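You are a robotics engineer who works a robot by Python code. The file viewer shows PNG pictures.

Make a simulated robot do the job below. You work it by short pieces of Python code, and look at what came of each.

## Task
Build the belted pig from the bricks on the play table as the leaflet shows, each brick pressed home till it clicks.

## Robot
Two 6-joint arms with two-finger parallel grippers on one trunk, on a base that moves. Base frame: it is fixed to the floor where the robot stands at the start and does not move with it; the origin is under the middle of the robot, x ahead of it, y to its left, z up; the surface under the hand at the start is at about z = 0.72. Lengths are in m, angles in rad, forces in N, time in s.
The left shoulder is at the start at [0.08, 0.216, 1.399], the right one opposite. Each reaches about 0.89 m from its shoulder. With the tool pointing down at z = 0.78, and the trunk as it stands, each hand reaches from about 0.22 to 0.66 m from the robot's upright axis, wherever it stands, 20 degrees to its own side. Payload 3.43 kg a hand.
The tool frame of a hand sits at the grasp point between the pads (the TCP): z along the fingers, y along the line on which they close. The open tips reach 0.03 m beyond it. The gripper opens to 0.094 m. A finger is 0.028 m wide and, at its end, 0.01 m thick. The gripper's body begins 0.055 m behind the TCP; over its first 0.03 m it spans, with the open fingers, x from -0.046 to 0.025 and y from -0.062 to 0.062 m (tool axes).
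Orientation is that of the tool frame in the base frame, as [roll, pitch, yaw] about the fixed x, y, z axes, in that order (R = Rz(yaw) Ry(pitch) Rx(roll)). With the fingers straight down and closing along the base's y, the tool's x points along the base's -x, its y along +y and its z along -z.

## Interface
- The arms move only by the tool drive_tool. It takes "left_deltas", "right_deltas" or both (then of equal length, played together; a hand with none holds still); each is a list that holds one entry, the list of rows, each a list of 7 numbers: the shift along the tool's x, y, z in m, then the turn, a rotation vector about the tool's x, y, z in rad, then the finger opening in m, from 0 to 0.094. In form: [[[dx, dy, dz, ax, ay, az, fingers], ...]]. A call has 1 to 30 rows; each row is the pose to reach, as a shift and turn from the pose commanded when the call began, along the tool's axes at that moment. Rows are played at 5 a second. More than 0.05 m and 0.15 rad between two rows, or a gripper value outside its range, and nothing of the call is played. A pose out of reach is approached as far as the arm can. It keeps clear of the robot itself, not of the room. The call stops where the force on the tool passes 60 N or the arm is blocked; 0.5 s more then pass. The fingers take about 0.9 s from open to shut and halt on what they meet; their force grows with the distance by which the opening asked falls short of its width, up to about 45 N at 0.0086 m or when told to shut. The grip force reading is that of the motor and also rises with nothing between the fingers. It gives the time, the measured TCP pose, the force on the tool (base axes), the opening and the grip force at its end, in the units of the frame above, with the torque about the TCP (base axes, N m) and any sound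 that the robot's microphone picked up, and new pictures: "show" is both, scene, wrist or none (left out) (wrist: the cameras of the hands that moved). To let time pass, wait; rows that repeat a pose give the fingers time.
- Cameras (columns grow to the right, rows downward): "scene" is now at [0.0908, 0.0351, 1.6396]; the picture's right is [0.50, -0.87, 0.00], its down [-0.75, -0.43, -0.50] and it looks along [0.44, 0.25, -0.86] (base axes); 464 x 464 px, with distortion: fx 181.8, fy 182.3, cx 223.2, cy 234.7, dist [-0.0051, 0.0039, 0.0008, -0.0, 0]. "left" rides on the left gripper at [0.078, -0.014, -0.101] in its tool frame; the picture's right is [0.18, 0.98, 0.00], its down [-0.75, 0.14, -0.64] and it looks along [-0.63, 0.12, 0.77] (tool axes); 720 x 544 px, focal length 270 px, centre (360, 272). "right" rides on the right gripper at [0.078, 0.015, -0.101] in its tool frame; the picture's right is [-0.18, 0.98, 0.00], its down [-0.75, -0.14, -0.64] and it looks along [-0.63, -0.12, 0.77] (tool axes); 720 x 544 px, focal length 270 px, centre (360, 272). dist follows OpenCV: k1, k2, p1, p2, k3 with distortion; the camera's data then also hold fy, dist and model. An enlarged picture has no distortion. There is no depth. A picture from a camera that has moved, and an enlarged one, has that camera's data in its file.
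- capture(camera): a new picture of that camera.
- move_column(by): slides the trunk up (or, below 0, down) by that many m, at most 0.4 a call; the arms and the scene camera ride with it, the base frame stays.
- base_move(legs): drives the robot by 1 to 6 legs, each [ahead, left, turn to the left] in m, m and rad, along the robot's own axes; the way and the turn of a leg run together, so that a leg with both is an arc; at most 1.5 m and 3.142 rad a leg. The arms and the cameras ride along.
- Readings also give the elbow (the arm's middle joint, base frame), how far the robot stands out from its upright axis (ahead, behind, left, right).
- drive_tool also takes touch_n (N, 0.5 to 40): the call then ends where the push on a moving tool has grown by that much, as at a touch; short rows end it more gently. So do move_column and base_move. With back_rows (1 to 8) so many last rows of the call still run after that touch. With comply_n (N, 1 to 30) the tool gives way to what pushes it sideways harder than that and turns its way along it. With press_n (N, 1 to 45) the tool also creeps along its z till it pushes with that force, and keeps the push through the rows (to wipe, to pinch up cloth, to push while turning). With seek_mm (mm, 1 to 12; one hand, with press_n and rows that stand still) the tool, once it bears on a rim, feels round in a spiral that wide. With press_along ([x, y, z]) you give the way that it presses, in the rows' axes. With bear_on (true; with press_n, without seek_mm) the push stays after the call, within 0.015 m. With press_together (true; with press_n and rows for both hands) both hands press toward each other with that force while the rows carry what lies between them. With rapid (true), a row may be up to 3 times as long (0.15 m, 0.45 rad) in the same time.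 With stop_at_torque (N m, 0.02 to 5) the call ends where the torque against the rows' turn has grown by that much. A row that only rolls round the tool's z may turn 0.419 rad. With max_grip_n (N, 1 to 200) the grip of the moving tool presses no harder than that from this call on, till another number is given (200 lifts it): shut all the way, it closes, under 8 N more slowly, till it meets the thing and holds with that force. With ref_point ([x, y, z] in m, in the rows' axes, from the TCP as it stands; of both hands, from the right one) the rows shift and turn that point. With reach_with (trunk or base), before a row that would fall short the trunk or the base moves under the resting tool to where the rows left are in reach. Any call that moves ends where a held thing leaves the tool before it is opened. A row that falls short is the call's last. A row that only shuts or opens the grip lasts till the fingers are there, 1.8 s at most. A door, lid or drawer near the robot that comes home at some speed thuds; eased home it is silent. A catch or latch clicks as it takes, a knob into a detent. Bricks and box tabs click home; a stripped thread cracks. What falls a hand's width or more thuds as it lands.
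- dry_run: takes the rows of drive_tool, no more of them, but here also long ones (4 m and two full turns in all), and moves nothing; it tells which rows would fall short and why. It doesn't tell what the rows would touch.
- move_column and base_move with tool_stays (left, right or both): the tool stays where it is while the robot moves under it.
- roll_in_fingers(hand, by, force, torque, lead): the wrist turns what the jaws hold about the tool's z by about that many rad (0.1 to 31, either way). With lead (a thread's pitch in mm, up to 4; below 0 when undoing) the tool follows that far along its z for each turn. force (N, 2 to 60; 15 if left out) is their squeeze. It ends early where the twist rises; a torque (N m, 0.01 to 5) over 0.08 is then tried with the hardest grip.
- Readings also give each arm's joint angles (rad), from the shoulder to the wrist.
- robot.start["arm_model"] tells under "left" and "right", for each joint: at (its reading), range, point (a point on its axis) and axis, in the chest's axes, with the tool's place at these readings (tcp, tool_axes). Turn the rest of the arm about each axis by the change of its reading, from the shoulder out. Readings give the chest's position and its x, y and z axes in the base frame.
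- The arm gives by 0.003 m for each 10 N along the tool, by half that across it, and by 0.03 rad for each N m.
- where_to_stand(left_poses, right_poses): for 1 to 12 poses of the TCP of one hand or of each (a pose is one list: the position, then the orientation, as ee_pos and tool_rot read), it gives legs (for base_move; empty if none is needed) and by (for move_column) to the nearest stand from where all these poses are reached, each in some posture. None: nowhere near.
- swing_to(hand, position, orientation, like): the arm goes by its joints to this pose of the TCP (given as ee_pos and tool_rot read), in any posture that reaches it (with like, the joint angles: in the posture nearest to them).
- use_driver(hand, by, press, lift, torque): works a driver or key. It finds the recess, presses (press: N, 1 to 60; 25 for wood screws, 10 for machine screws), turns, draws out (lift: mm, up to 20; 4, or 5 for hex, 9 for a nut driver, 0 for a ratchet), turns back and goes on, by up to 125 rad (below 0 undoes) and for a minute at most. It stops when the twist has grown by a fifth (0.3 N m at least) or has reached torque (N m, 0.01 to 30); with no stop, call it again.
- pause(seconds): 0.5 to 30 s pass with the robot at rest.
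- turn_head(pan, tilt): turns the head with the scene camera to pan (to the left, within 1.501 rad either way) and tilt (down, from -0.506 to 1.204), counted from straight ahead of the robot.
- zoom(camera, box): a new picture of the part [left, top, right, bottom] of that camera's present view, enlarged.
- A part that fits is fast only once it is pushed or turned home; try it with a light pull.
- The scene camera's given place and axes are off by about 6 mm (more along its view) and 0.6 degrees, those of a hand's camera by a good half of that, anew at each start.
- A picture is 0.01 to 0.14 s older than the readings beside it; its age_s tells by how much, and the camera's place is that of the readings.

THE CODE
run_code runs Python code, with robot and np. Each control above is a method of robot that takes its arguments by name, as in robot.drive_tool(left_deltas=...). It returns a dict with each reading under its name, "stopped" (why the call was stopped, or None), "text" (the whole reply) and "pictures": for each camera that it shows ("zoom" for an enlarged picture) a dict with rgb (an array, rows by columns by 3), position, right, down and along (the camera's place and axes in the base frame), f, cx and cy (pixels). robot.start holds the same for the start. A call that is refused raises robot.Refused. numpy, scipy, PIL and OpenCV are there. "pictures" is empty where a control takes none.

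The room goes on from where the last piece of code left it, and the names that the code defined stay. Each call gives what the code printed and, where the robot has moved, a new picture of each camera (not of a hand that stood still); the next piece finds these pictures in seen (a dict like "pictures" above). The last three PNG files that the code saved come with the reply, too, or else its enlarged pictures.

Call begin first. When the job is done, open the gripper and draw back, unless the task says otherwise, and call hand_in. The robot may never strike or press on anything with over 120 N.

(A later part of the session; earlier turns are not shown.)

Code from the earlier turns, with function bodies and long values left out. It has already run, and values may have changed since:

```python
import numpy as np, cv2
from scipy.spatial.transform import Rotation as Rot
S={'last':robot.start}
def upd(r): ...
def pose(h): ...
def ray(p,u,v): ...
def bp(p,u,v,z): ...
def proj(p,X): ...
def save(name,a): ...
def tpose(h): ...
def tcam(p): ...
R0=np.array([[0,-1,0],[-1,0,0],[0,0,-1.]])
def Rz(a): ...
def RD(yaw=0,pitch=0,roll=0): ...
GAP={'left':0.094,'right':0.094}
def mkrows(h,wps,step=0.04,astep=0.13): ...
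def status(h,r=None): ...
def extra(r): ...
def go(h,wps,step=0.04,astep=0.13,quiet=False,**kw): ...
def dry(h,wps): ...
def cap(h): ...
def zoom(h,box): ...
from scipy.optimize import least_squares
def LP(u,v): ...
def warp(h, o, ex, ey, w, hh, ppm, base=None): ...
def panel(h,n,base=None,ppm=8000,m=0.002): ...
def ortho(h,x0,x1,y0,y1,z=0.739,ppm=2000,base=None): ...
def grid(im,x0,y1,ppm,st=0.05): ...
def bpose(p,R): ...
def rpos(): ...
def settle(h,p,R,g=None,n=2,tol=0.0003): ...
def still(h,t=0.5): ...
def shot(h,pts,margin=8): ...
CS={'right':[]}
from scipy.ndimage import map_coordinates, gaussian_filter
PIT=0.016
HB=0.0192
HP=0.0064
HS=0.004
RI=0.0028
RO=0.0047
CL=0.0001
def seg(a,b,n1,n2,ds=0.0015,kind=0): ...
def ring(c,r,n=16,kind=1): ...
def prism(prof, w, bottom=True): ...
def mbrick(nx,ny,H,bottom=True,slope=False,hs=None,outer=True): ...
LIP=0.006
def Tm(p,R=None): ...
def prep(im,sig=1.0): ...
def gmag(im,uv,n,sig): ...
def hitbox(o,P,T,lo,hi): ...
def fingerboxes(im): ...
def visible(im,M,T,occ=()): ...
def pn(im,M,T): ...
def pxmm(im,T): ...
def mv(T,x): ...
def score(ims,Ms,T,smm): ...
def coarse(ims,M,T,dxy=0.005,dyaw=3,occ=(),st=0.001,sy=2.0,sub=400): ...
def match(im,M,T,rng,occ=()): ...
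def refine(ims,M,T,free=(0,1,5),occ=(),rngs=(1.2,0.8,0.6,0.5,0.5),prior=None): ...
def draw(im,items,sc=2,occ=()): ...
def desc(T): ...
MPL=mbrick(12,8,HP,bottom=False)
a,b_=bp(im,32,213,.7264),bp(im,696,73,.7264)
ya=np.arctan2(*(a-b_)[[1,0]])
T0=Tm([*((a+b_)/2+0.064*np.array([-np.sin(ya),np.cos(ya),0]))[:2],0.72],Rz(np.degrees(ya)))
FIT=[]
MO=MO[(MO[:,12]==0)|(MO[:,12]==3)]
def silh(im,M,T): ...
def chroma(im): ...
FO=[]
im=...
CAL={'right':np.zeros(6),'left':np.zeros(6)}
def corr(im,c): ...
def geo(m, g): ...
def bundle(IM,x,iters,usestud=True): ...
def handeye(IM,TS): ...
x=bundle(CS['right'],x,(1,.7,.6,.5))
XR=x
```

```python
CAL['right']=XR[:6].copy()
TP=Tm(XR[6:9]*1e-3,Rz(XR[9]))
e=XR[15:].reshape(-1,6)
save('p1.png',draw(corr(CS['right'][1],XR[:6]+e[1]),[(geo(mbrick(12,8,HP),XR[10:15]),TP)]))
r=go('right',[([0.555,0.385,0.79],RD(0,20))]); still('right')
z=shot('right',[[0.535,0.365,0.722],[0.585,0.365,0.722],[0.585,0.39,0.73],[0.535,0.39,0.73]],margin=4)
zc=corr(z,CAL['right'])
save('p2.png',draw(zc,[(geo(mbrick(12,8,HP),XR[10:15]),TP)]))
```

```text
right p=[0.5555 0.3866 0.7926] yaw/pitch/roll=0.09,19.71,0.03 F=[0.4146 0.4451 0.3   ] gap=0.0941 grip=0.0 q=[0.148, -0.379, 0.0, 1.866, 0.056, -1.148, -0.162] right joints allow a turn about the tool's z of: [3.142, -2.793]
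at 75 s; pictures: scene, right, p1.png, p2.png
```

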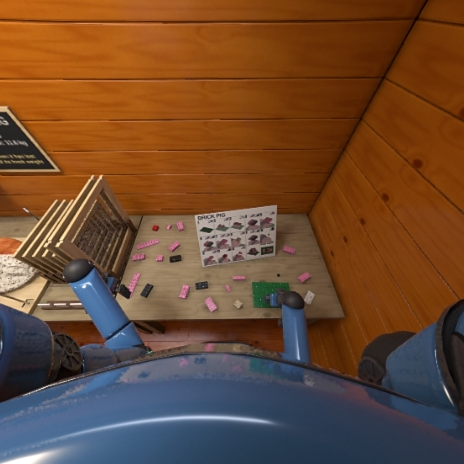

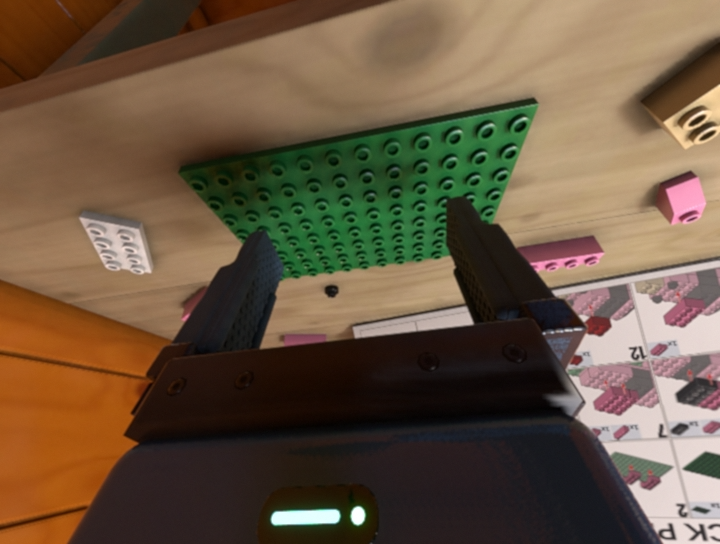

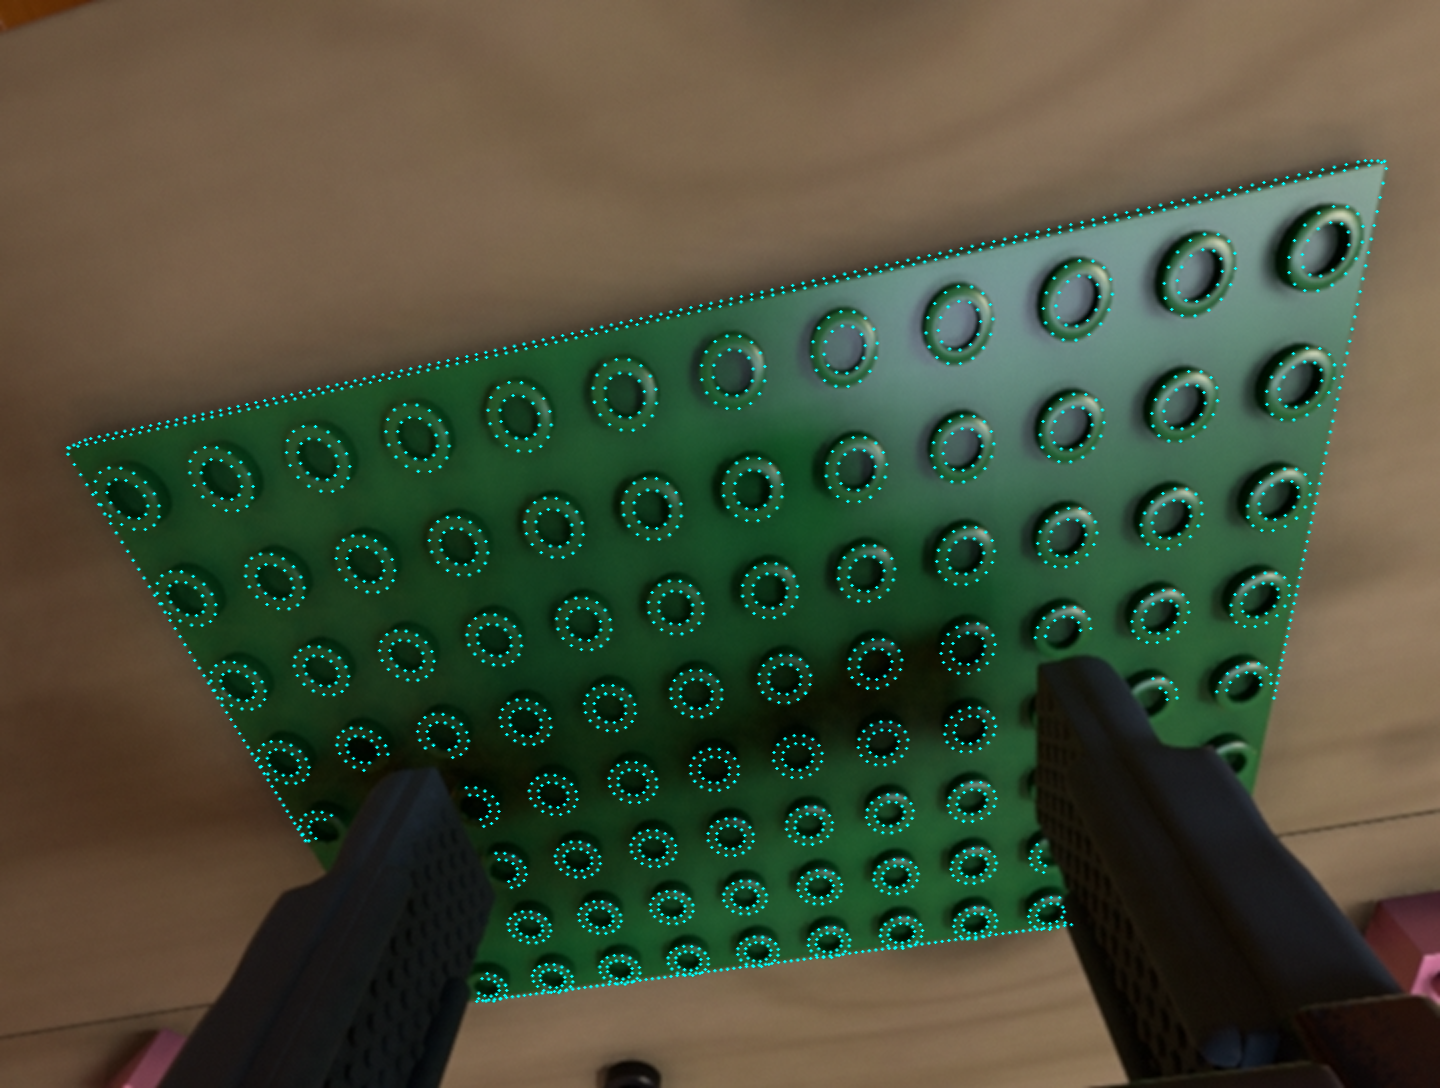

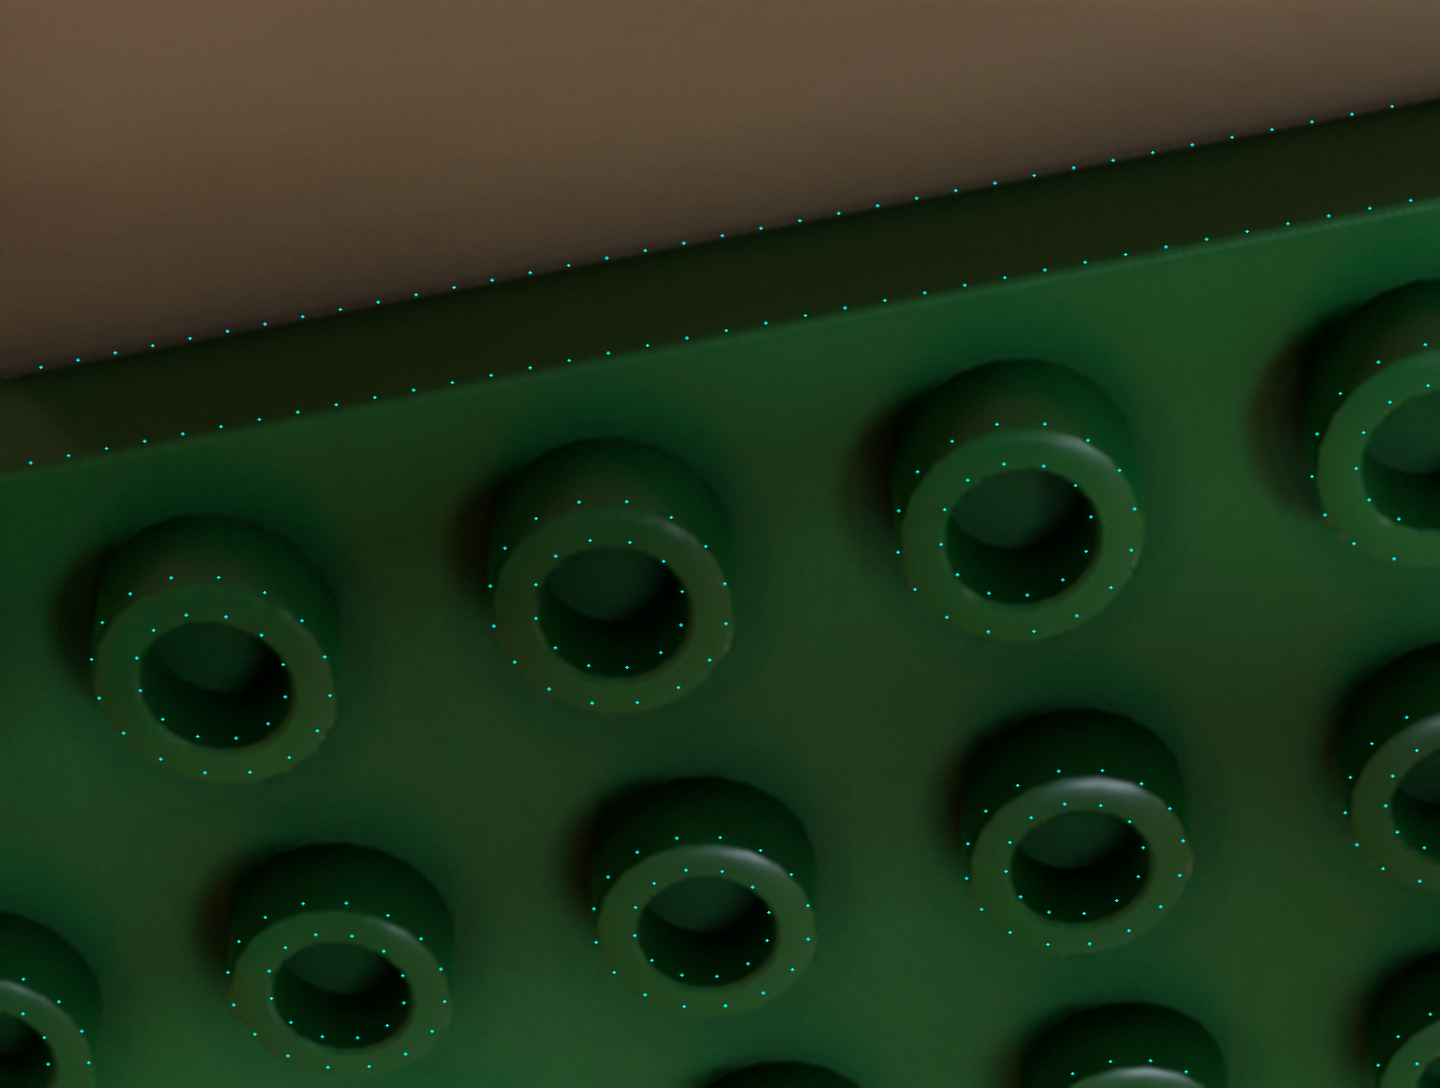

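```python
def height(im,base,top,zb):
    B=bp(im,*base,zb);o,d=ray(im,*top);t=(B[:2]-o[:2])@d[:2]/(d[:2]@d[:2]);return (o+t*d)[2]-zb
zt=0.7283
print(height(zc,(605/2,437/2),(612/2,509/2),zt),height(zc,(1017/2,358/2),(1020/2,430/2),zt),height(zc,(700/2,776/2),(705/2,844/2),zt))
print(height(zc,(700/2,345/2),(694/2,247/2),zt))
print(np.linalg.norm(bp(zc,493/2,612/2,zt+.0045)-bp(zc,734/2,612/2,zt+.0045)),np.linalg.norm(bp(zc,537/2,612/2,zt+.0045)-bp(zc,691/2,612/2,zt+.0045)))
```

```text
0.0043189142815920345 0.0043111921282181775 0.004181471283038141
-0.0061054419766705115
0.009284909833413301 0.005933187630027634
at 75 s; pictures: none, as the robot has not moved
```

```python
HS=0.0044;RI=0.00295;RO=0.00465;CL=0.0002
MPL=mbrick(12,8,HP,bottom=False); MO=mbrick(12,8,HP,bottom=True); MO=MO[(MO[:,12]==0)|(MO[:,12]==3)]
CS['right'].append(z)
x=np.r_[XR,np.zeros(6)];x[10:15]=0;x[8]-=0.4
x=bundle(CS['right'],x,(.7,.5,.4,.4))
print(x[15:].reshape(-1,6).std(0)); XR=x
CAL['right']=XR[:6].copy(); TP=Tm(XR[6:9]*1e-3,Rz(XR[9]))
_extra=extra
def extra(r): return ' | '.join(s for s in _extra(r).split(' | ') if 'joints allow' not in s)
go('right',[([0.43,0.44,0.80],RD(0,0),0.0)])
go('right',[([0.425,0.44,0.762],RD(0,0),0.0)])
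r=go('right',[([0.425,0.44,0.745],RD(0,0),0.0)],step=0.001,touch_n=3)
r=still('right');print(status('right'))
```

```text
0.7 cal [ 2.1384 -2.479  -0.1794  1.7109 -4.3437 -1.0717] plate [555.107  426.1404 722.2497  -0.7443] geo [-0.2063  0.0689 -0.46   -0.0363 -0.0444] rms 0.1363818089571206
0.5 cal [ 2.1596 -2.5608 -0.1144  1.589  -4.5741 -0.7474] plate [555.1075 426.1412 722.2126  -0.7689] geo [-0.1044  0.0844 -0.5146 -0.0396 -0.0513] rms 0.1263089454293313
0.4 cal [ 2.1503 -2.558  -0.0929  1.6829 -4.5459 -0.7437] plate [555.1096 426.1392 722.1679  -0.7678] geo [-0.1648  0.0711 -0.4934 -0.0402 -0.0529] rms 0.12805017495436685
0.4 cal [ 2.1557 -2.5537 -0.081   1.7377 -4.5949 -0.7126] plate [555.113  426.1404 722.1455  -0.7701] geo [-0.1932  0.0652 -0.4827 -0.0403 -0.0535] rms 0.1281295027124025
[0.2446 0.3846 0.5269 1.0882 0.8744 0.9282]
right p=[0.4303 0.4403 0.802 ] yaw/pitch/roll=0.21,0.06,-0.26 F=[-0.5671  0.5731 -0.2   ] gap=0.0 grip=31.6 q=[-0.278, -0.023, 0.0, 1.62, -0.005, -1.599, 0.274] 
right p=[0.4249 0.4399 0.7584] yaw/pitch/roll=0.09,0.11,0.03 F=[-0.5975 -0.2074 -0.1   ] gap=0.0 grip=30.9 q=[-0.288, 0.002, 0.0, 1.457, 0.003, -1.457, 0.283] 
right p=[0.4228 0.4406 0.7495] yaw/pitch/roll=-0.02,-0.06,0.26 F=[ 0.1037 -0.2987  0.2   ] gap=0.0 grip=31.1 q=[-0.291, 0.009, 0.0, 1.421, 0.003, -1.428, 0.293] stopped in row 11 (right hand): the force on the tool changed by as much as was asked; the commanded pose now lies on the row's line, as far along as the tool got
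right p=[0.4242 0.4416 0.7511] yaw/pitch/roll=-0.02,-0.06,0.26 F=[-1.0303 -0.7927  1.2   ] gap=0.0 grip=31.7 q=[-0.288, 0.01, 0.0, 1.419, 0.003, -1.428, 0.29]
at 81 s; pictures: scene, right
```

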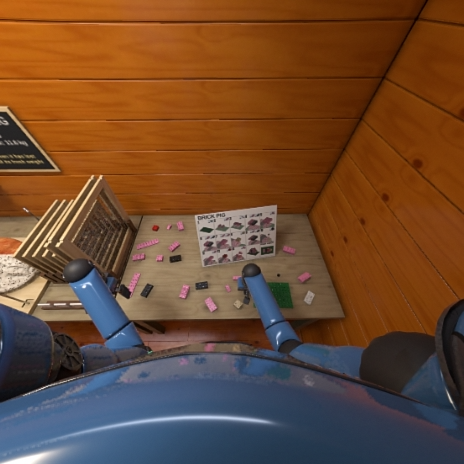

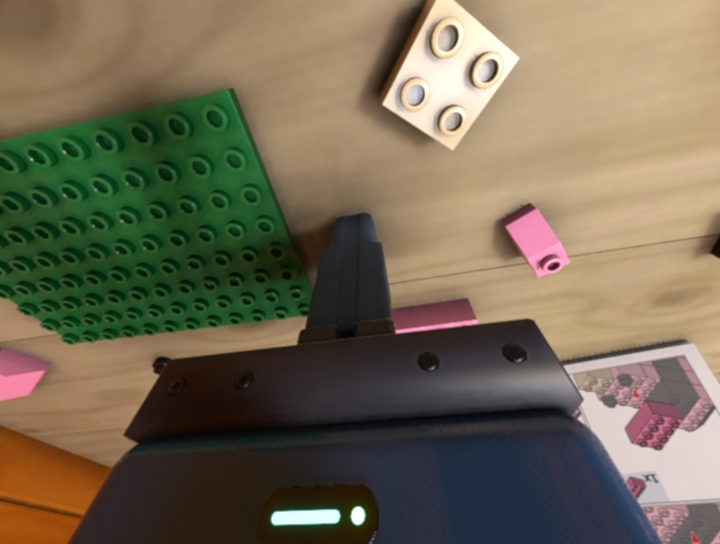

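```python
HS=0.0040;RI=0.0029;RO=0.0046
MPL=mbrick(12,8,HP,bottom=False)
def rel(h,d=(0,0,0),rv=(0,0,0),g=None,n=1,hold=0,quiet=True,**kw):
    _,R=tpose(h); g=GAP[h] if g is None else g
    d=R.T@np.array(d,float); rv=R.T@np.array(rv,float)
    rows=[[*map(float,d*min(i,n)/n),*map(float,rv*min(i,n)/n),float(g)] for i in range(1,n+hold+1)]
    r=upd(robot.drive_tool(**{h+'_deltas':[rows]},**kw)); GAP[h]=g
    if not quiet: print(status(h),extra(r))
    elif extra(r): print(extra(r))
    return r
def cshot(h,pts,margin=8):
    z=shot(h,pts,margin); z['gap']=S['last'][h+'_finger_gap']; return corr(z,CAL[h])
def box(T,a,b,z0,z1): return np.array([[sx*a,sy*b,z] for sx in(-1,1) for sy in(-1,1) for z in (z0,z1)])@T[:3,:3].T+T[:3,3]
rel('right',(0,0,0.05),n=2,g=0.094)
go('right',[([0.555,0.44,0.80],RD(0,0))]); 
def campos(h):
    im=cshot(h,box(TP,.07,.06,0,.01))
    T,inf=refine([im],MPL,TP,free=range(6),rngs=(1.5,1.2,1,.7,.5,.5))
    # true tool pose if the plate is at TP
    Tt=TP@np.linalg.inv(T)@Tm(*im['tool']); return Tt,im
for d in [None,0,0,(.5,0,0),(.5,0,0),(0,.5,0),(0,.5,0),(-.5,0,0),(0,-.5,0),(0,0,-10),(0,0,10),(0,0,-10)]:
    if d is None: pass
    elif d==0: still('right')
    else: rel('right',np.array(d)*1e-3,n=2,hold=3)
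    Tt,im=campos('right'); print(d,'vision',Tt[:3,3]*1e3,np.degrees(Rot.from_matrix(Tt[:3,:3]@R0.T).as_rotvec()),'read',im['tool'][0]*1e3,np.degrees(Rot.from_matrix(im['tool'][1]@R0.T).as_rotvec()))
```

```text
right p=[0.552  0.4396 0.8018] yaw/pitch/roll=-0.14,-0.11,-0.09 F=[-0.1585 -0.122   0.2   ] gap=0.0939 grip=0.1 q=[0.079, -0.056, 0.0, 1.656, -0.003, -1.602, -0.079] 
None vision [552.1452 440.9839 801.997 ] [ 0.022   0.0098 -0.0865] read [552.0366 439.6205 801.8   ] [-0.1147 -0.0911 -0.1378]
0 vision [552.0257 440.8733 801.9764] [ 0.0166 -0.0023 -0.092 ] read [551.9574 439.5595 801.7   ] [-0.1147 -0.0911 -0.1378]
0 vision [552.0899 440.8656 801.9601] [ 0.0156 -0.0052 -0.0922] read [551.9574 439.5595 801.8   ] [-0.1147 -0.0911 -0.1378]
(0.5, 0, 0) vision [552.4077 439.0193 802.2714] [ 0.1038 -0.0811 -0.1758] read [551.7806 439.2973 802.4   ] [-0.1147 -0.0911 -0.1378]
(0.5, 0, 0) vision [554.6105 439.1847 802.1599] [ 0.0013 -0.0754 -0.176 ] read [554.1463 438.8463 802.2   ] [-0.1147 -0.0911 -0.1378]
(0, 0.5, 0) vision [554.8114 441.1388 801.3447] [-0.0491 -0.02   -0.067 ] read [553.5364 441.279  800.9   ] [-0.1147 -0.0911 -0.1378]
(0, 0.5, 0) vision [553.8757 439.8846 800.6986] [-0.     -0.0232 -0.1312] read [554.4572 439.5902 801.    ] [-0.1147 -0.0911 -0.1378]
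(-0.5, 0, 0) vision [552.4577 441.4138 801.5603] [ 0.0988  0.0553 -0.1654] read [551.9755 441.3398 800.9   ] [-0.1147 -0.0911 -0.1378]
(0, -0.5, 0) vision [552.367  439.9978 802.4691] [ 0.0309 -0.0117 -0.1501] read [552.7682 440.3095 803.5   ] [-0.1147 -0.0911 -0.1378]
(0, 0, -10) vision [554.4412 440.096  792.5894] [ 0.0398  0.0055 -0.1801] read [554.5913 440.0719 792.6   ] [-0.1147 -0.0911 -0.1378]
(0, 0, 10) vision [554.414  439.7446 801.6474] [ 0.0503  0.0543 -0.2041] read [554.5303 440.1512 801.7   ] [-0.1147 -0.0911 -0.1378]
(0, 0, -10) vision [553.666  440.9977 792.0622] [-0.0287  0.0092 -0.125 ] read [553.7193 441.0413 791.2   ] [-0.1147 -0.0911 -0.1378]
at 95 s; pictures: scene, right, 178_zoom.png, 181_zoom.png, 184_zoom.png
```

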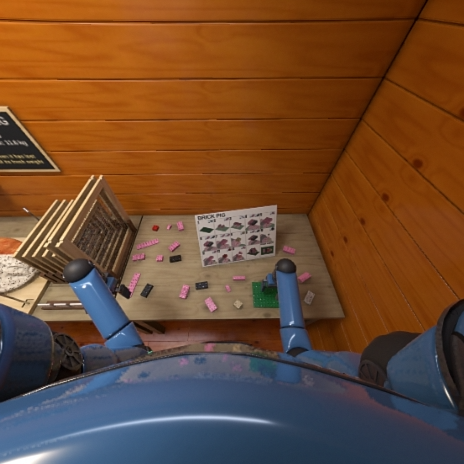

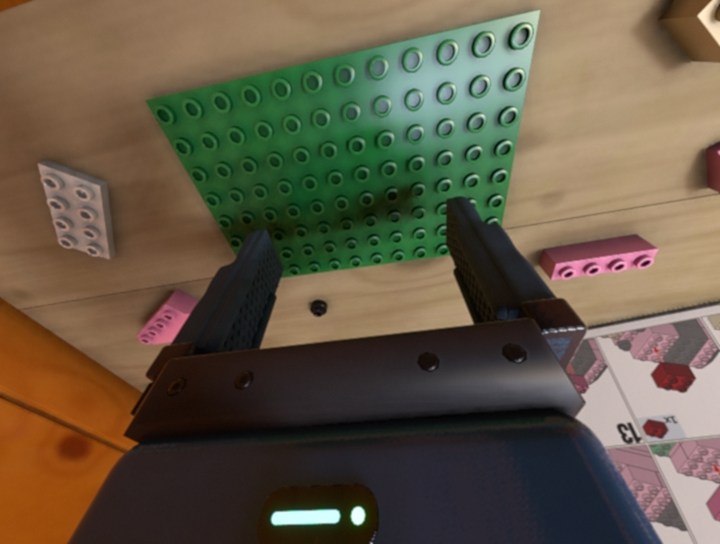

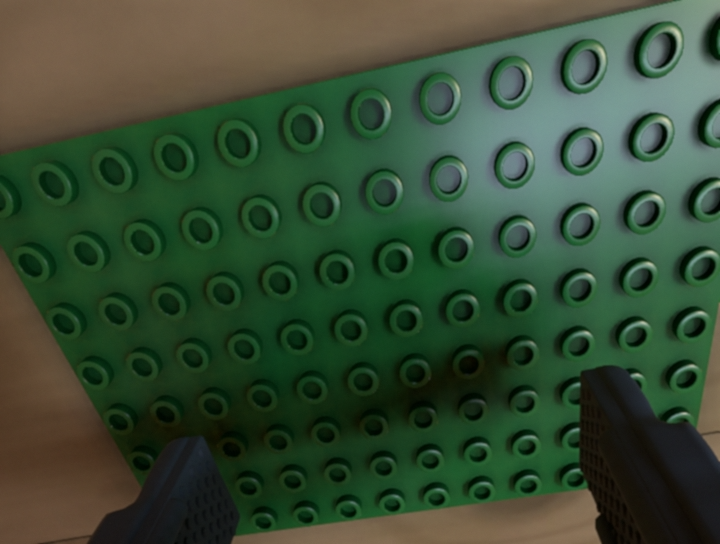

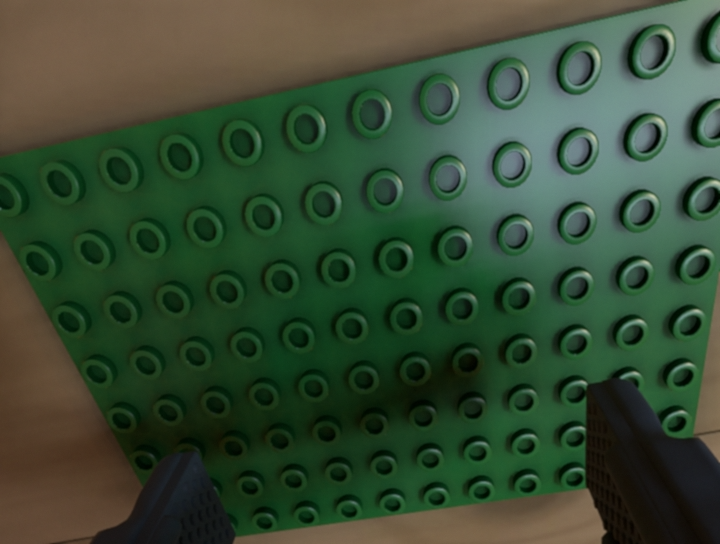

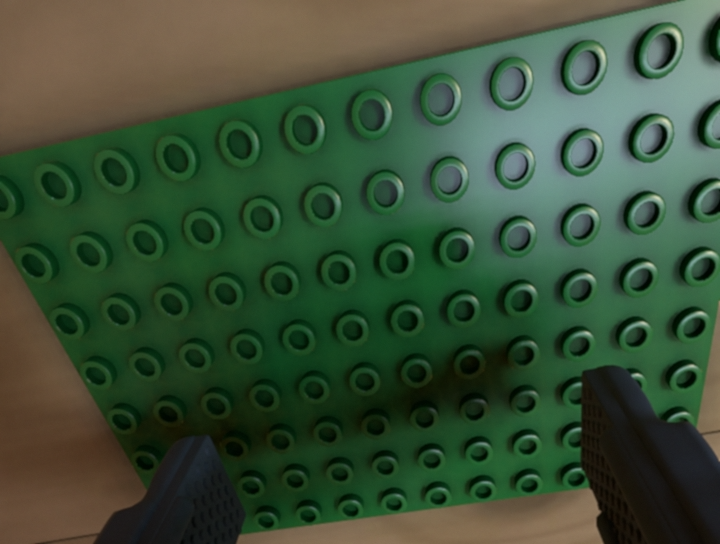

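```python
ZT=0.7220; TIP=0.0295
M24=mbrick(2,4,HB); M28=mbrick(8,2,HP); M14=mbrick(1,4,HB); M22=mbrick(2,2,HB)
MARCH=M24[~((M24[:,12]==3)&(np.abs(M24[:,1])<0.017))]
def yawof(T): return np.degrees(np.arctan2(T[1,0],T[0,0]))
def ext(M): return np.abs(M[:,0]).max(),np.abs(M[:,1]).max(),M[:,2].max()
def locate(h,M,xy,yaw,z=None,dxy=0.007,dyaw=8,name='p1.png',occ=(),free=(0,1,5)):
    T=Tm([xy[0],xy[1],ZT if z is None else z],Rz(yaw)); a,b,c=ext(M)
    im=cshot(h,box(T,a+dxy,b+dxy,0,c),margin=6)
    T,s=coarse([im],M,T,dxy=dxy,dyaw=dyaw,occ=occ,st=0.001,sy=2.0)
    T,inf=refine([im],M,T,free=free,occ=occ)
    print('located',desc(T),'score %.2f n %d rms %.3f'%(s,inf['n'],inf['rms']))
    if name: save(name,draw(im,[(M,T)],sc=1.3,occ=occ))
    return T,im
def hover(h,xy,tyaw,z=0.80,g=None,back=0.012):
    f=Rz(tyaw)@np.array([0,1,0]); return go(h,[([xy[0]+back*f[0],xy[1]+back*f[1],z],RD(tyaw),g)])
go('right',[([0.45,0.42,0.84],RD(10))],quiet=True)
hover('right',(0.115,0.44),80,z=0.81); still('right')
TA,im=locate('right',MARCH,(0.117,0.443),-10,dxy=0.010)
```

```text
right p=[0.107  0.4419 0.8082] yaw/pitch/roll=79.79,0.00,0.09 F=[ 0.1768  0.2622 -0.5   ] gap=0.0939 grip=0.0 q=[-0.894, 0.6, 0.0, 0.742, 0.002, -1.346, -0.499] 
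located mm [112.97 434.91 722.  ] rpy [  0.     0.   -12.53] score 0.90 n 365 rms 0.132
at 99 s; pictures: scene, right, p1.png
```

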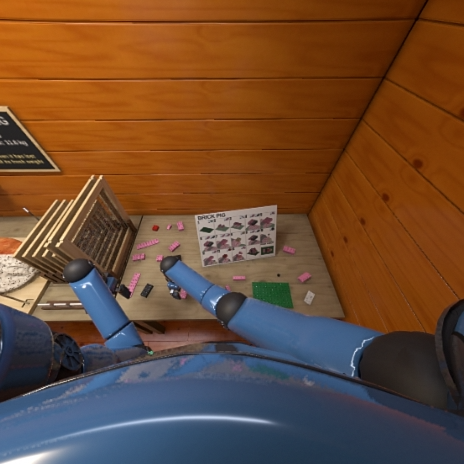

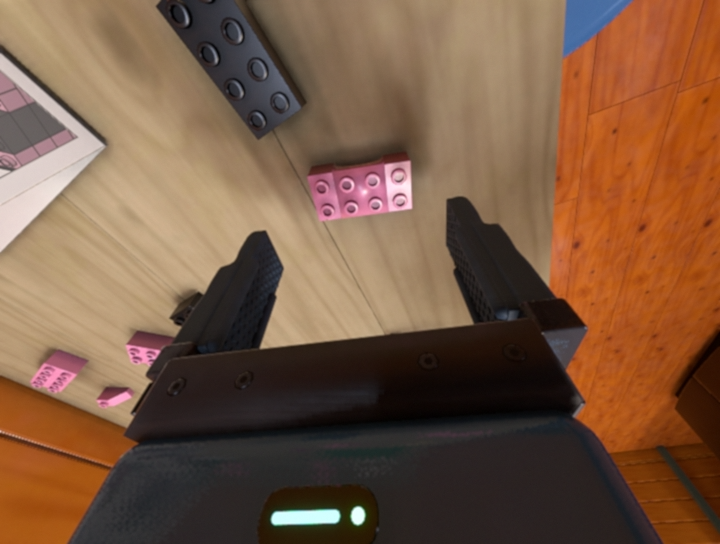

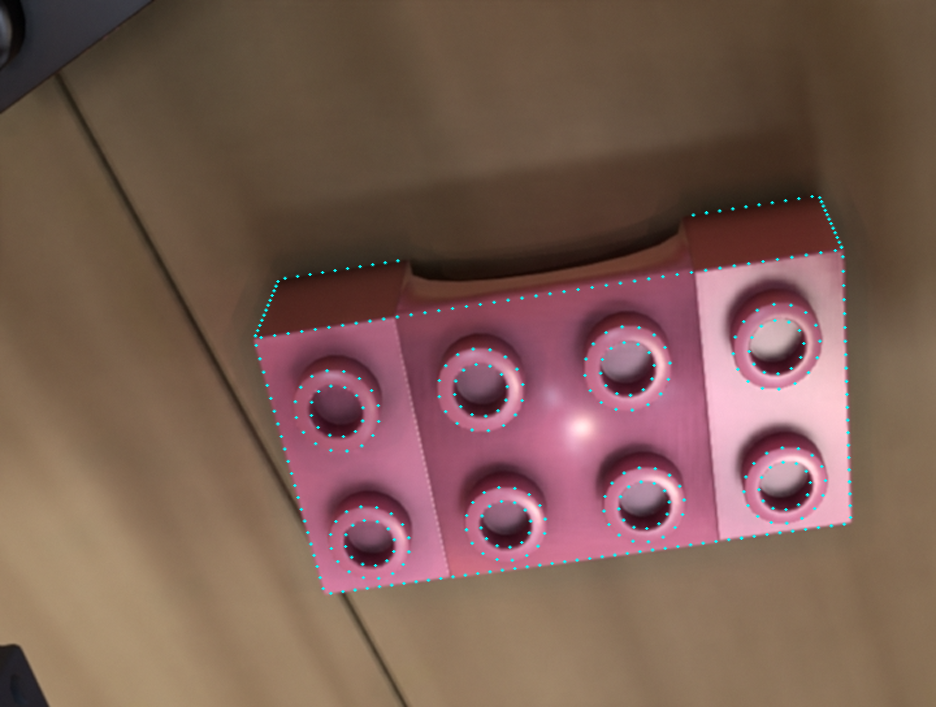

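```python
EST={h:tpose(h) for h in('left','right')}; NE={'left':1,'right':1}
def sync(h=None):
    for k in ([h] if h else ['left','right']): EST[k]=tpose(k); NE[k]=1
def play(h,rows,quiet=True,**kw):
    r=upd(robot.drive_tool(**{h+'_deltas':[[[float(x) for x in row] for row in rows]]},**kw)); GAP[h]=rows[-1][6]
    p,R=EST[h]; p=p+R@np.array(rows[-1][:3]); R=R@Rot.from_rotvec(rows[-1][3:6]).as_matrix(); pm,Rm=tpose(h)
    if r['stopped'] or 'out of reach' in r['text'] or any(k in kw for k in('press_n','comply_n','reach_with')) or np.linalg.norm(pm-p)>0.008: sync(h)
    else:
        NE[h]=min(NE[h]+1,4);k=1/NE[h]
        EST[h]=(p+k*(pm-p),R@Rot.from_rotvec(k*Rot.from_matrix(R.T@Rm).as_rotvec()).as_matrix())
    if not quiet: print(status(h),extra(r))
    elif extra(r): print(extra(r))
    return r
def mkrows(h,wps,step=0.04,astep=0.13):
    p0,Rr0=EST[h]; pc,Rc=p0,Rr0; rows=[]; g=GAP[h]
    for wp in wps:
        p=np.array(wp[0],float) if wp[0] is not None else pc
        R=wp[1] if len(wp)>1 and wp[1] is not None else Rc
        if len(wp)>2 and wp[2] is not None: g=wp[2]
        rv=Rot.from_matrix(Rc.T@R).as_rotvec()
        n=int(max(1,np.ceil(np.linalg.norm(p-pc)/step),np.ceil(np.linalg.norm(rv)/astep)))
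        for i in range(1,n+1):
            pi=pc+(p-pc)*i/n; Ri=Rc@Rot.from_rotvec(rv*i/n).as_matrix()
            rows.append([*(Rr0.T@(pi-p0)),*Rot.from_matrix(Rr0.T@Ri).as_rotvec(),g])
        pc,Rc=p,R
    return [[float(x) for x in r] for r in rows],g
def go(h,wps,step=0.035,astep=0.13,quiet=False,hold=2,**kw):
    rows,g=mkrows(h,wps,step,astep)
    if len(rows)>30: raise ValueError('too many rows %d'%len(rows))
    rows+= [rows[-1]]*min(hold,30-len(rows))
    return play(h,rows,quiet,**kw)
def rel(h,d=(0,0,0),rv=(0,0,0),g=None,n=1,hold=0,quiet=True,**kw):
    _,R=EST[h]; g=GAP[h] if g is None else g
    d=R.T@np.array(d,float); rv=R.T@np.array(rv,float)
    return play(h,[[*(d*min(i,n)/n),*(rv*min(i,n)/n),g] for i in range(1,n+hold+1)],quiet,**kw)
def Fz(h): return S['last'][h+'_wrist_force'][2]
HELD={}
def grasp(h,T,gyaw,tip,width,off=(0,0),open_=0.018,grip=200,lift=0.05):
    p=T[:3,3]+T[:3,:3]@np.array([off[0],off[1],0]);p[2]=T[2,3]+tip+TIP; R=RD(yawof(T)+gyaw); g=min(0.094,width+open_)
    go(h,[(p+[0,0,0.03],R,g)],quiet=True)
    r=go(h,[(p,R,g)],step=0.006,touch_n=6)
    if r['stopped']: print('TOUCH on the way down'); return None
    rel(h,g=0.0,hold=3,max_grip_n=grip,quiet=False)
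    G=np.linalg.inv(Tm(*tpose(h)))@T; G[1,3]=(np.linalg.inv(Tm(p,R))@T)[1,3]
    if lift: rel(h,(0,0,lift),n=5,hold=1,quiet=False)
    HELD[h]=G; return G
def inhand(h,M,name='p2.png',free=range(6),dxy=0.002):
    T=Tm(*tpose(h))@HELD[h]; a,b,c=ext(M)
    im=cshot(h,box(T,a,b,0,c),margin=8)
    T,s=coarse([im],M,T,dxy=dxy,dyaw=0,st=0.0005)
    T,inf=refine([im],M,T,free=free)
    HELD[h]=np.linalg.inv(Tm(*im['tool']))@T
    print('in hand',desc(T),'| in tool',np.round(HELD[h][:3,3]*1e3,2),'score %.2f n %d rms %.3f'%(s,inf['n'],inf['rms']))
    if name: save(name,draw(im,[(M,T)],sc=1.3))
    return T,im
G=grasp('right',TA,90,0.007,0.064)
if G is not None: T,im=inhand('right',MARCH)
```

```text
right p=[0.1119 0.4328 0.7591] yaw/pitch/roll=77.61,-0.11,0.15 F=[-0.2378 -0.1829  0.6   ] gap=0.0822 grip=0.1 q=[-0.899, 0.738, 0.0, 0.307, 0.002, -1.047, -0.459] 
right p=[0.1119 0.4346 0.7581] yaw/pitch/roll=77.61,-0.11,0.15 F=[-0.0244  0.3597  0.    ] gap=0.0625 grip=44.8 q=[-0.899, 0.754, 0.0, 0.272, 0.002, -1.03, -0.459] 
right p=[0.112  0.4331 0.8077] yaw/pitch/roll=77.61,-0.23,0.15 F=[-0.0548 -0.4207 -0.5   ] gap=0.0625 grip=45.4 q=[-0.897, 0.557, 0.0, 0.817, 0.002, -1.377, -0.459] 
in hand mm [113.41 434.15 770.6 ] rpy [  0.17  -0.04 -12.19] | in tool [ 1.02 -1.37 37.11] score 0.87 n 360 rms 0.132
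at 105 s; pictures: scene, right, p2.png
```

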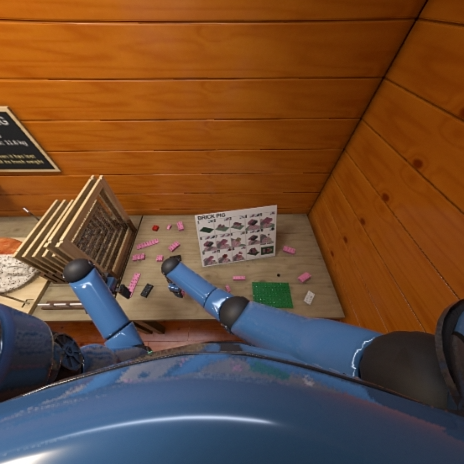

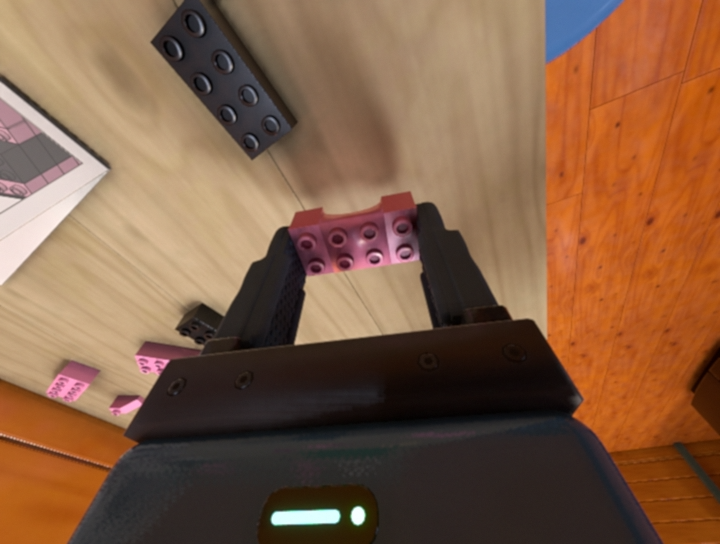

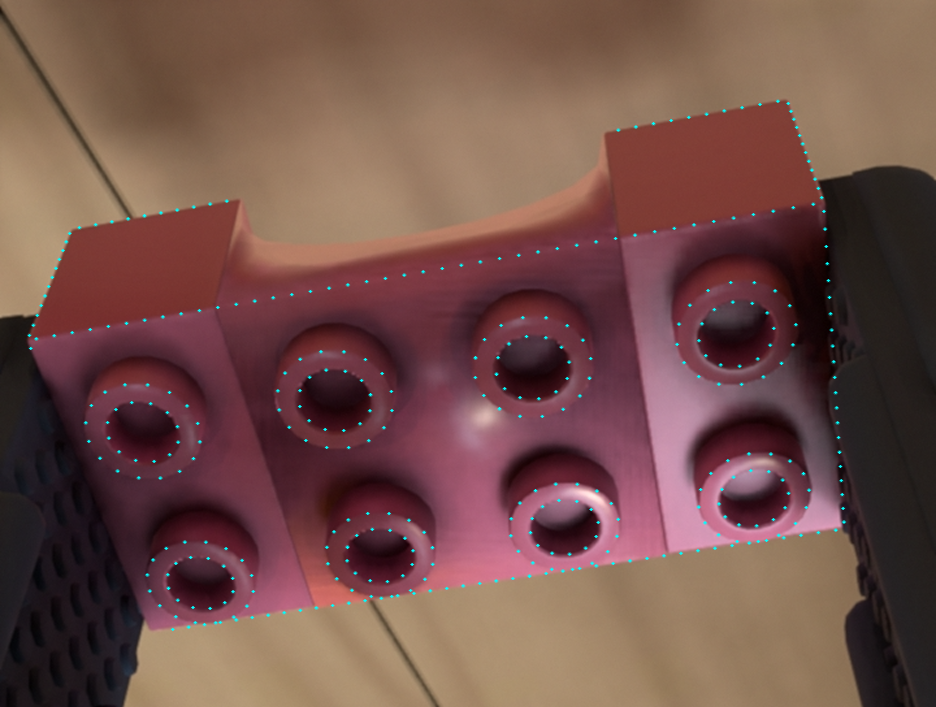

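```python
def camT(im):
    Rc=np.array([im['right'],im['down'],im['along']]).T; U,_,Vt=np.linalg.svd(Rc); return Tm(im['position'],U@Vt)
Ms=[np.linalg.inv(Tm(*im['tool']))@camT(im) for im in CS['right']]
print(np.array([m[:3,3]*1e3 for m in Ms]))
c=robot.capture(camera='right'); print(c.keys(), c['text'])
b=tcam(c['pictures']['right']); print((np.linalg.inv(Tm(*tpose('right')))@camT(b))[:3,3]*1e3)
def slot(TPl,c,r,z,yaw=0):
    # centre at column c, row r (stud indices, may be halves), bottom z above the plate's top
    return TPl@Tm([(c-5.5)*PIT,(r-3.5)*PIT,HP+z],Rz(yaw))
def toolfor(h,T,dz=0):
    U=T.copy();U[2,3]+=dz;U=U@np.linalg.inv(HELD[h]);return U[:3,3],U[:3,:3]
p,R=toolfor('right',slot(TP,2.5,3.5,0),0.012)
go('right',[([0.15,0.43,0.83],None),(p+[0,0,0.05],R)])
go('right',[(p,R)],step=0.015)
im=cshot('right',box(TP,.096,.064,0,.03)); save('p1.png',draw(im,[(MPL,TP),(MARCH,Tm(*im['tool'])@HELD['right'],(255,255,0))]))
```

```text
[[  77.9021   13.3649 -102.2882]
 [  76.1433   13.5223  -99.6616]
 [  77.2752   13.6324 -101.283 ]
 [  77.8256   14.9133 -101.1035]
 [  78.4146   15.7133 -101.7009]
 [  77.2978   15.8817 -100.2339]
 [  79.5977   12.9809 -100.1839]
 [  76.9218   14.2815  -99.4379]
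 [  78.4142   12.4622 -101.0895]
 [  75.7478   14.1699 -100.535 ]
 [  76.3619   15.6414  -99.8855]
 [  76.8625   14.5195 -100.4736]
 [  78.3966   14.0387 -100.946 ]]
dict_keys(['stopped', 'text', 'taken', 'pictures']) taken
[  77.5452   13.2245 -100.7567]
right p=[0.5025 0.4259 0.8273] yaw/pitch/roll=89.13,-0.17,0.38 F=[-0.2378 -0.1829  0.1   ] gap=0.0625 grip=44.9 q=[-0.065, -0.094, 0.0, 1.775, -0.003, -1.689, -1.492] 
right p=[0.5047 0.4264 0.7768] yaw/pitch/roll=89.13,-0.17,0.38 F=[ 0.5609 -0.0731  0.3   ] gap=0.0625 grip=45.5 q=[-0.061, -0.082, 0.0, 1.604, -0.002, -1.531, -1.494]
at 109 s; pictures: scene, right, p1.png
```

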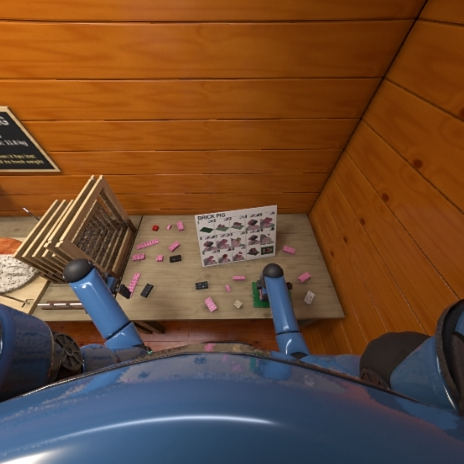

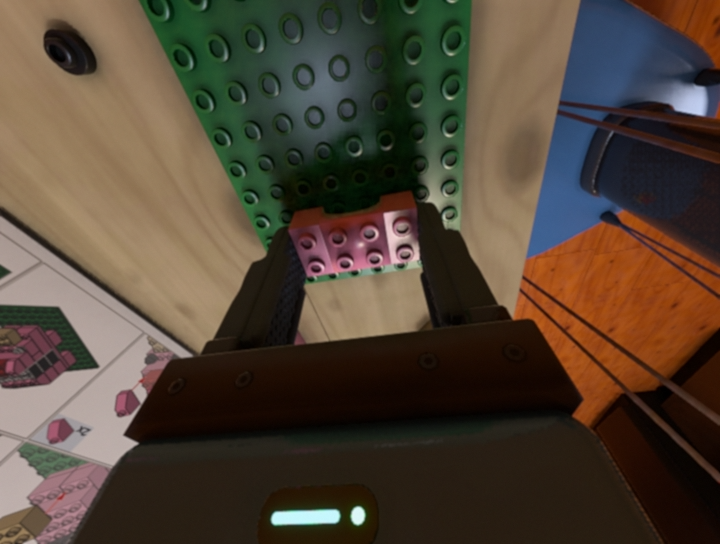

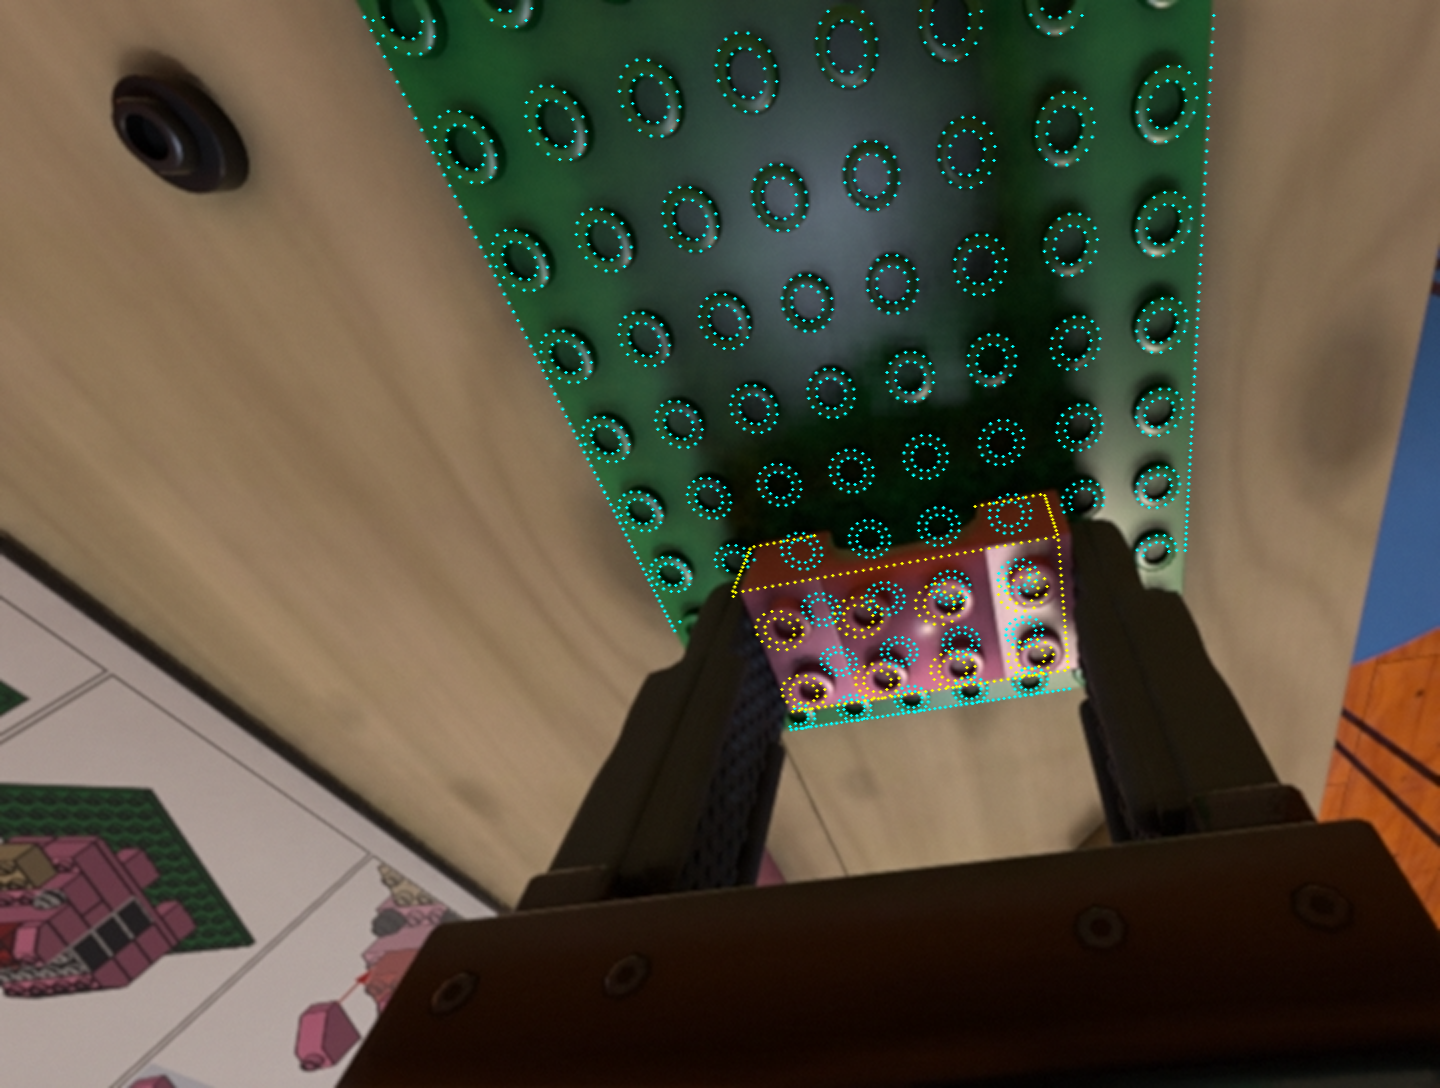

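```python
def meanT(Ts): return Tm(np.mean([t[:3,3] for t in Ts],0),Rot.from_matrix([t[:3,:3] for t in Ts]).mean().as_matrix())
MOUNT={'right':meanT(Ms)}; print(MOUNT['right'])
MOUNT['right'][:3,3]=[0.0777,0.0145,-0.1007]
Fl=np.diag([1,-1,1,1.]); MOUNT['left']=Fl@MOUNT['right']@np.diag([-1,1,1,1.]); print(MOUNT['left'])
def tool_of(im,h):
    T=camT(im)@np.linalg.inv(MOUNT[h]); return T[:3,3],T[:3,:3]
def shot(h,pts,margin=8):
    b=cap(h); uv=proj(b,np.array(pts)); lo=np.maximum(uv.min(0)-margin,0); hi=np.minimum(uv.max(0)+margin,[720,544])
    z=zoom(h,[*lo,*hi]); z['tool']=tool_of(z,h); z['hand']=h
    return z
def tposec(h): return tool_of(cap(h),h)
def pbox(T,M,pad=0.0005):
    a,b,c=ext(M); return (T,[-a-pad,-b-pad,0],[a+pad,b+pad,c])
HELD['right'][:2,3]=0
T,im=inhand('right',MARCH,dxy=0.003)
def seeplate(h,occ=(),free=range(6),T0=None):
    T0=TP if T0 is None else T0
    im=cshot(h,box(T0,.096,.064,0,.01))
    T,inf=refine([im],MPL,T0,free=free,rngs=(1.5,1.2,1,.7,.5,.5),occ=occ); return T,im,inf
for d in [None,(0,0,0),(.5,0,0),(.5,0,0),(0,.5,0),(0,.5,0),(-.5,0,0),(0,-.5,0),(0,0,10),(0,0,-10)]:
    if d is not None: rel('right',np.array(d)*1e-3,n=2,hold=3)
    Tb=Tm(*tposec('right'))@HELD['right']
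    T,im,inf=seeplate('right',[pbox(Tb,MARCH)])
    Tb=Tm(*im['tool'])@HELD['right']
    print(d,'brick in slot',desc(np.linalg.inv(slot(T,2.5,3.5,0))@Tb),'| plate',desc(T))
```

```text
[[-0.1843 -0.753  -0.6316  0.0775]
 [ 0.9829 -0.1414 -0.1182  0.0142]
 [-0.0003 -0.6426  0.7662 -0.1007]
 [ 0.      0.      0.      1.    ]]
[[ 0.1843 -0.753  -0.6316  0.0777]
 [ 0.9829  0.1414  0.1182 -0.0145]
 [ 0.0003 -0.6426  0.7662 -0.1007]
 [ 0.      0.      0.      1.    ]]
in hand mm [506.67 425.26 740.72] rpy [-0.4  -0.28 -0.51] | in tool [ 1.42  0.09 36.68] score 0.91 n 338 rms 0.124
None brick in slot mm [-0.32 -1.72 12.39] rpy [-0.19 -0.28  0.15] | plate mm [555.01 426.35 721.92] rpy [-0.2  -0.   -0.66]
(0, 0, 0) brick in slot mm [-0.28 -1.53 12.69] rpy [-0.21 -0.26  0.14] | plate mm [555.06 426.36 721.83] rpy [-0.19 -0.01 -0.65]
(0.5, 0, 0) brick in slot mm [ 0.7  -2.4  12.37] rpy [-0.22 -0.28  0.13] | plate mm [555.83 426.48 721.73] rpy [-0.15 -0.04 -0.76]
(0.5, 0, 0) brick in slot mm [ 0.7  -2.4  12.38] rpy [-0.23 -0.29  0.13] | plate mm [555.83 426.49 721.71] rpy [-0.14 -0.03 -0.76]
(0, 0.5, 0) brick in slot mm [ 1.35 -2.26 11.56] rpy [-0.26 -0.27  0.15] | plate mm [555.7  427.29 720.93] rpy [-0.04 -0.1  -0.66]
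(0, 0.5, 0) brick in slot mm [ 1.92 -1.07 12.07] rpy [-0.18 -0.29  0.14] | plate mm [555.64 426.17 721.87] rpy [-0.1   0.03 -0.7 ]
(-0.5, 0, 0) brick in slot mm [ 0.95 -1.98 11.76] rpy [-0.22 -0.28  0.14] | plate mm [555.19 425.72 721.36] rpy [-0.15  0.01 -0.75]
(0, -0.5, 0) brick in slot mm [ 1.95 -2.85 11.47] rpy [-0.19 -0.24  0.15] | plate mm [555.01 426.76 720.98] rpy [-0.15 -0.04 -0.71]
(0, 0, 10) brick in slot mm [ 1.21 -1.44 22.41] rpy [-0.24 -0.28  0.15] | plate mm [554.97 426.2  721.41] rpy [-0.08 -0.05 -0.67]
(0, 0, -10) brick in slot mm [ 2.14 -1.35 12.55] rpy [-0.22 -0.28  0.14] | plate mm [555.18 425.11 722.37] rpy [-0.15 -0.01 -0.72]
at 119 s; pictures: scene, p2.png
```

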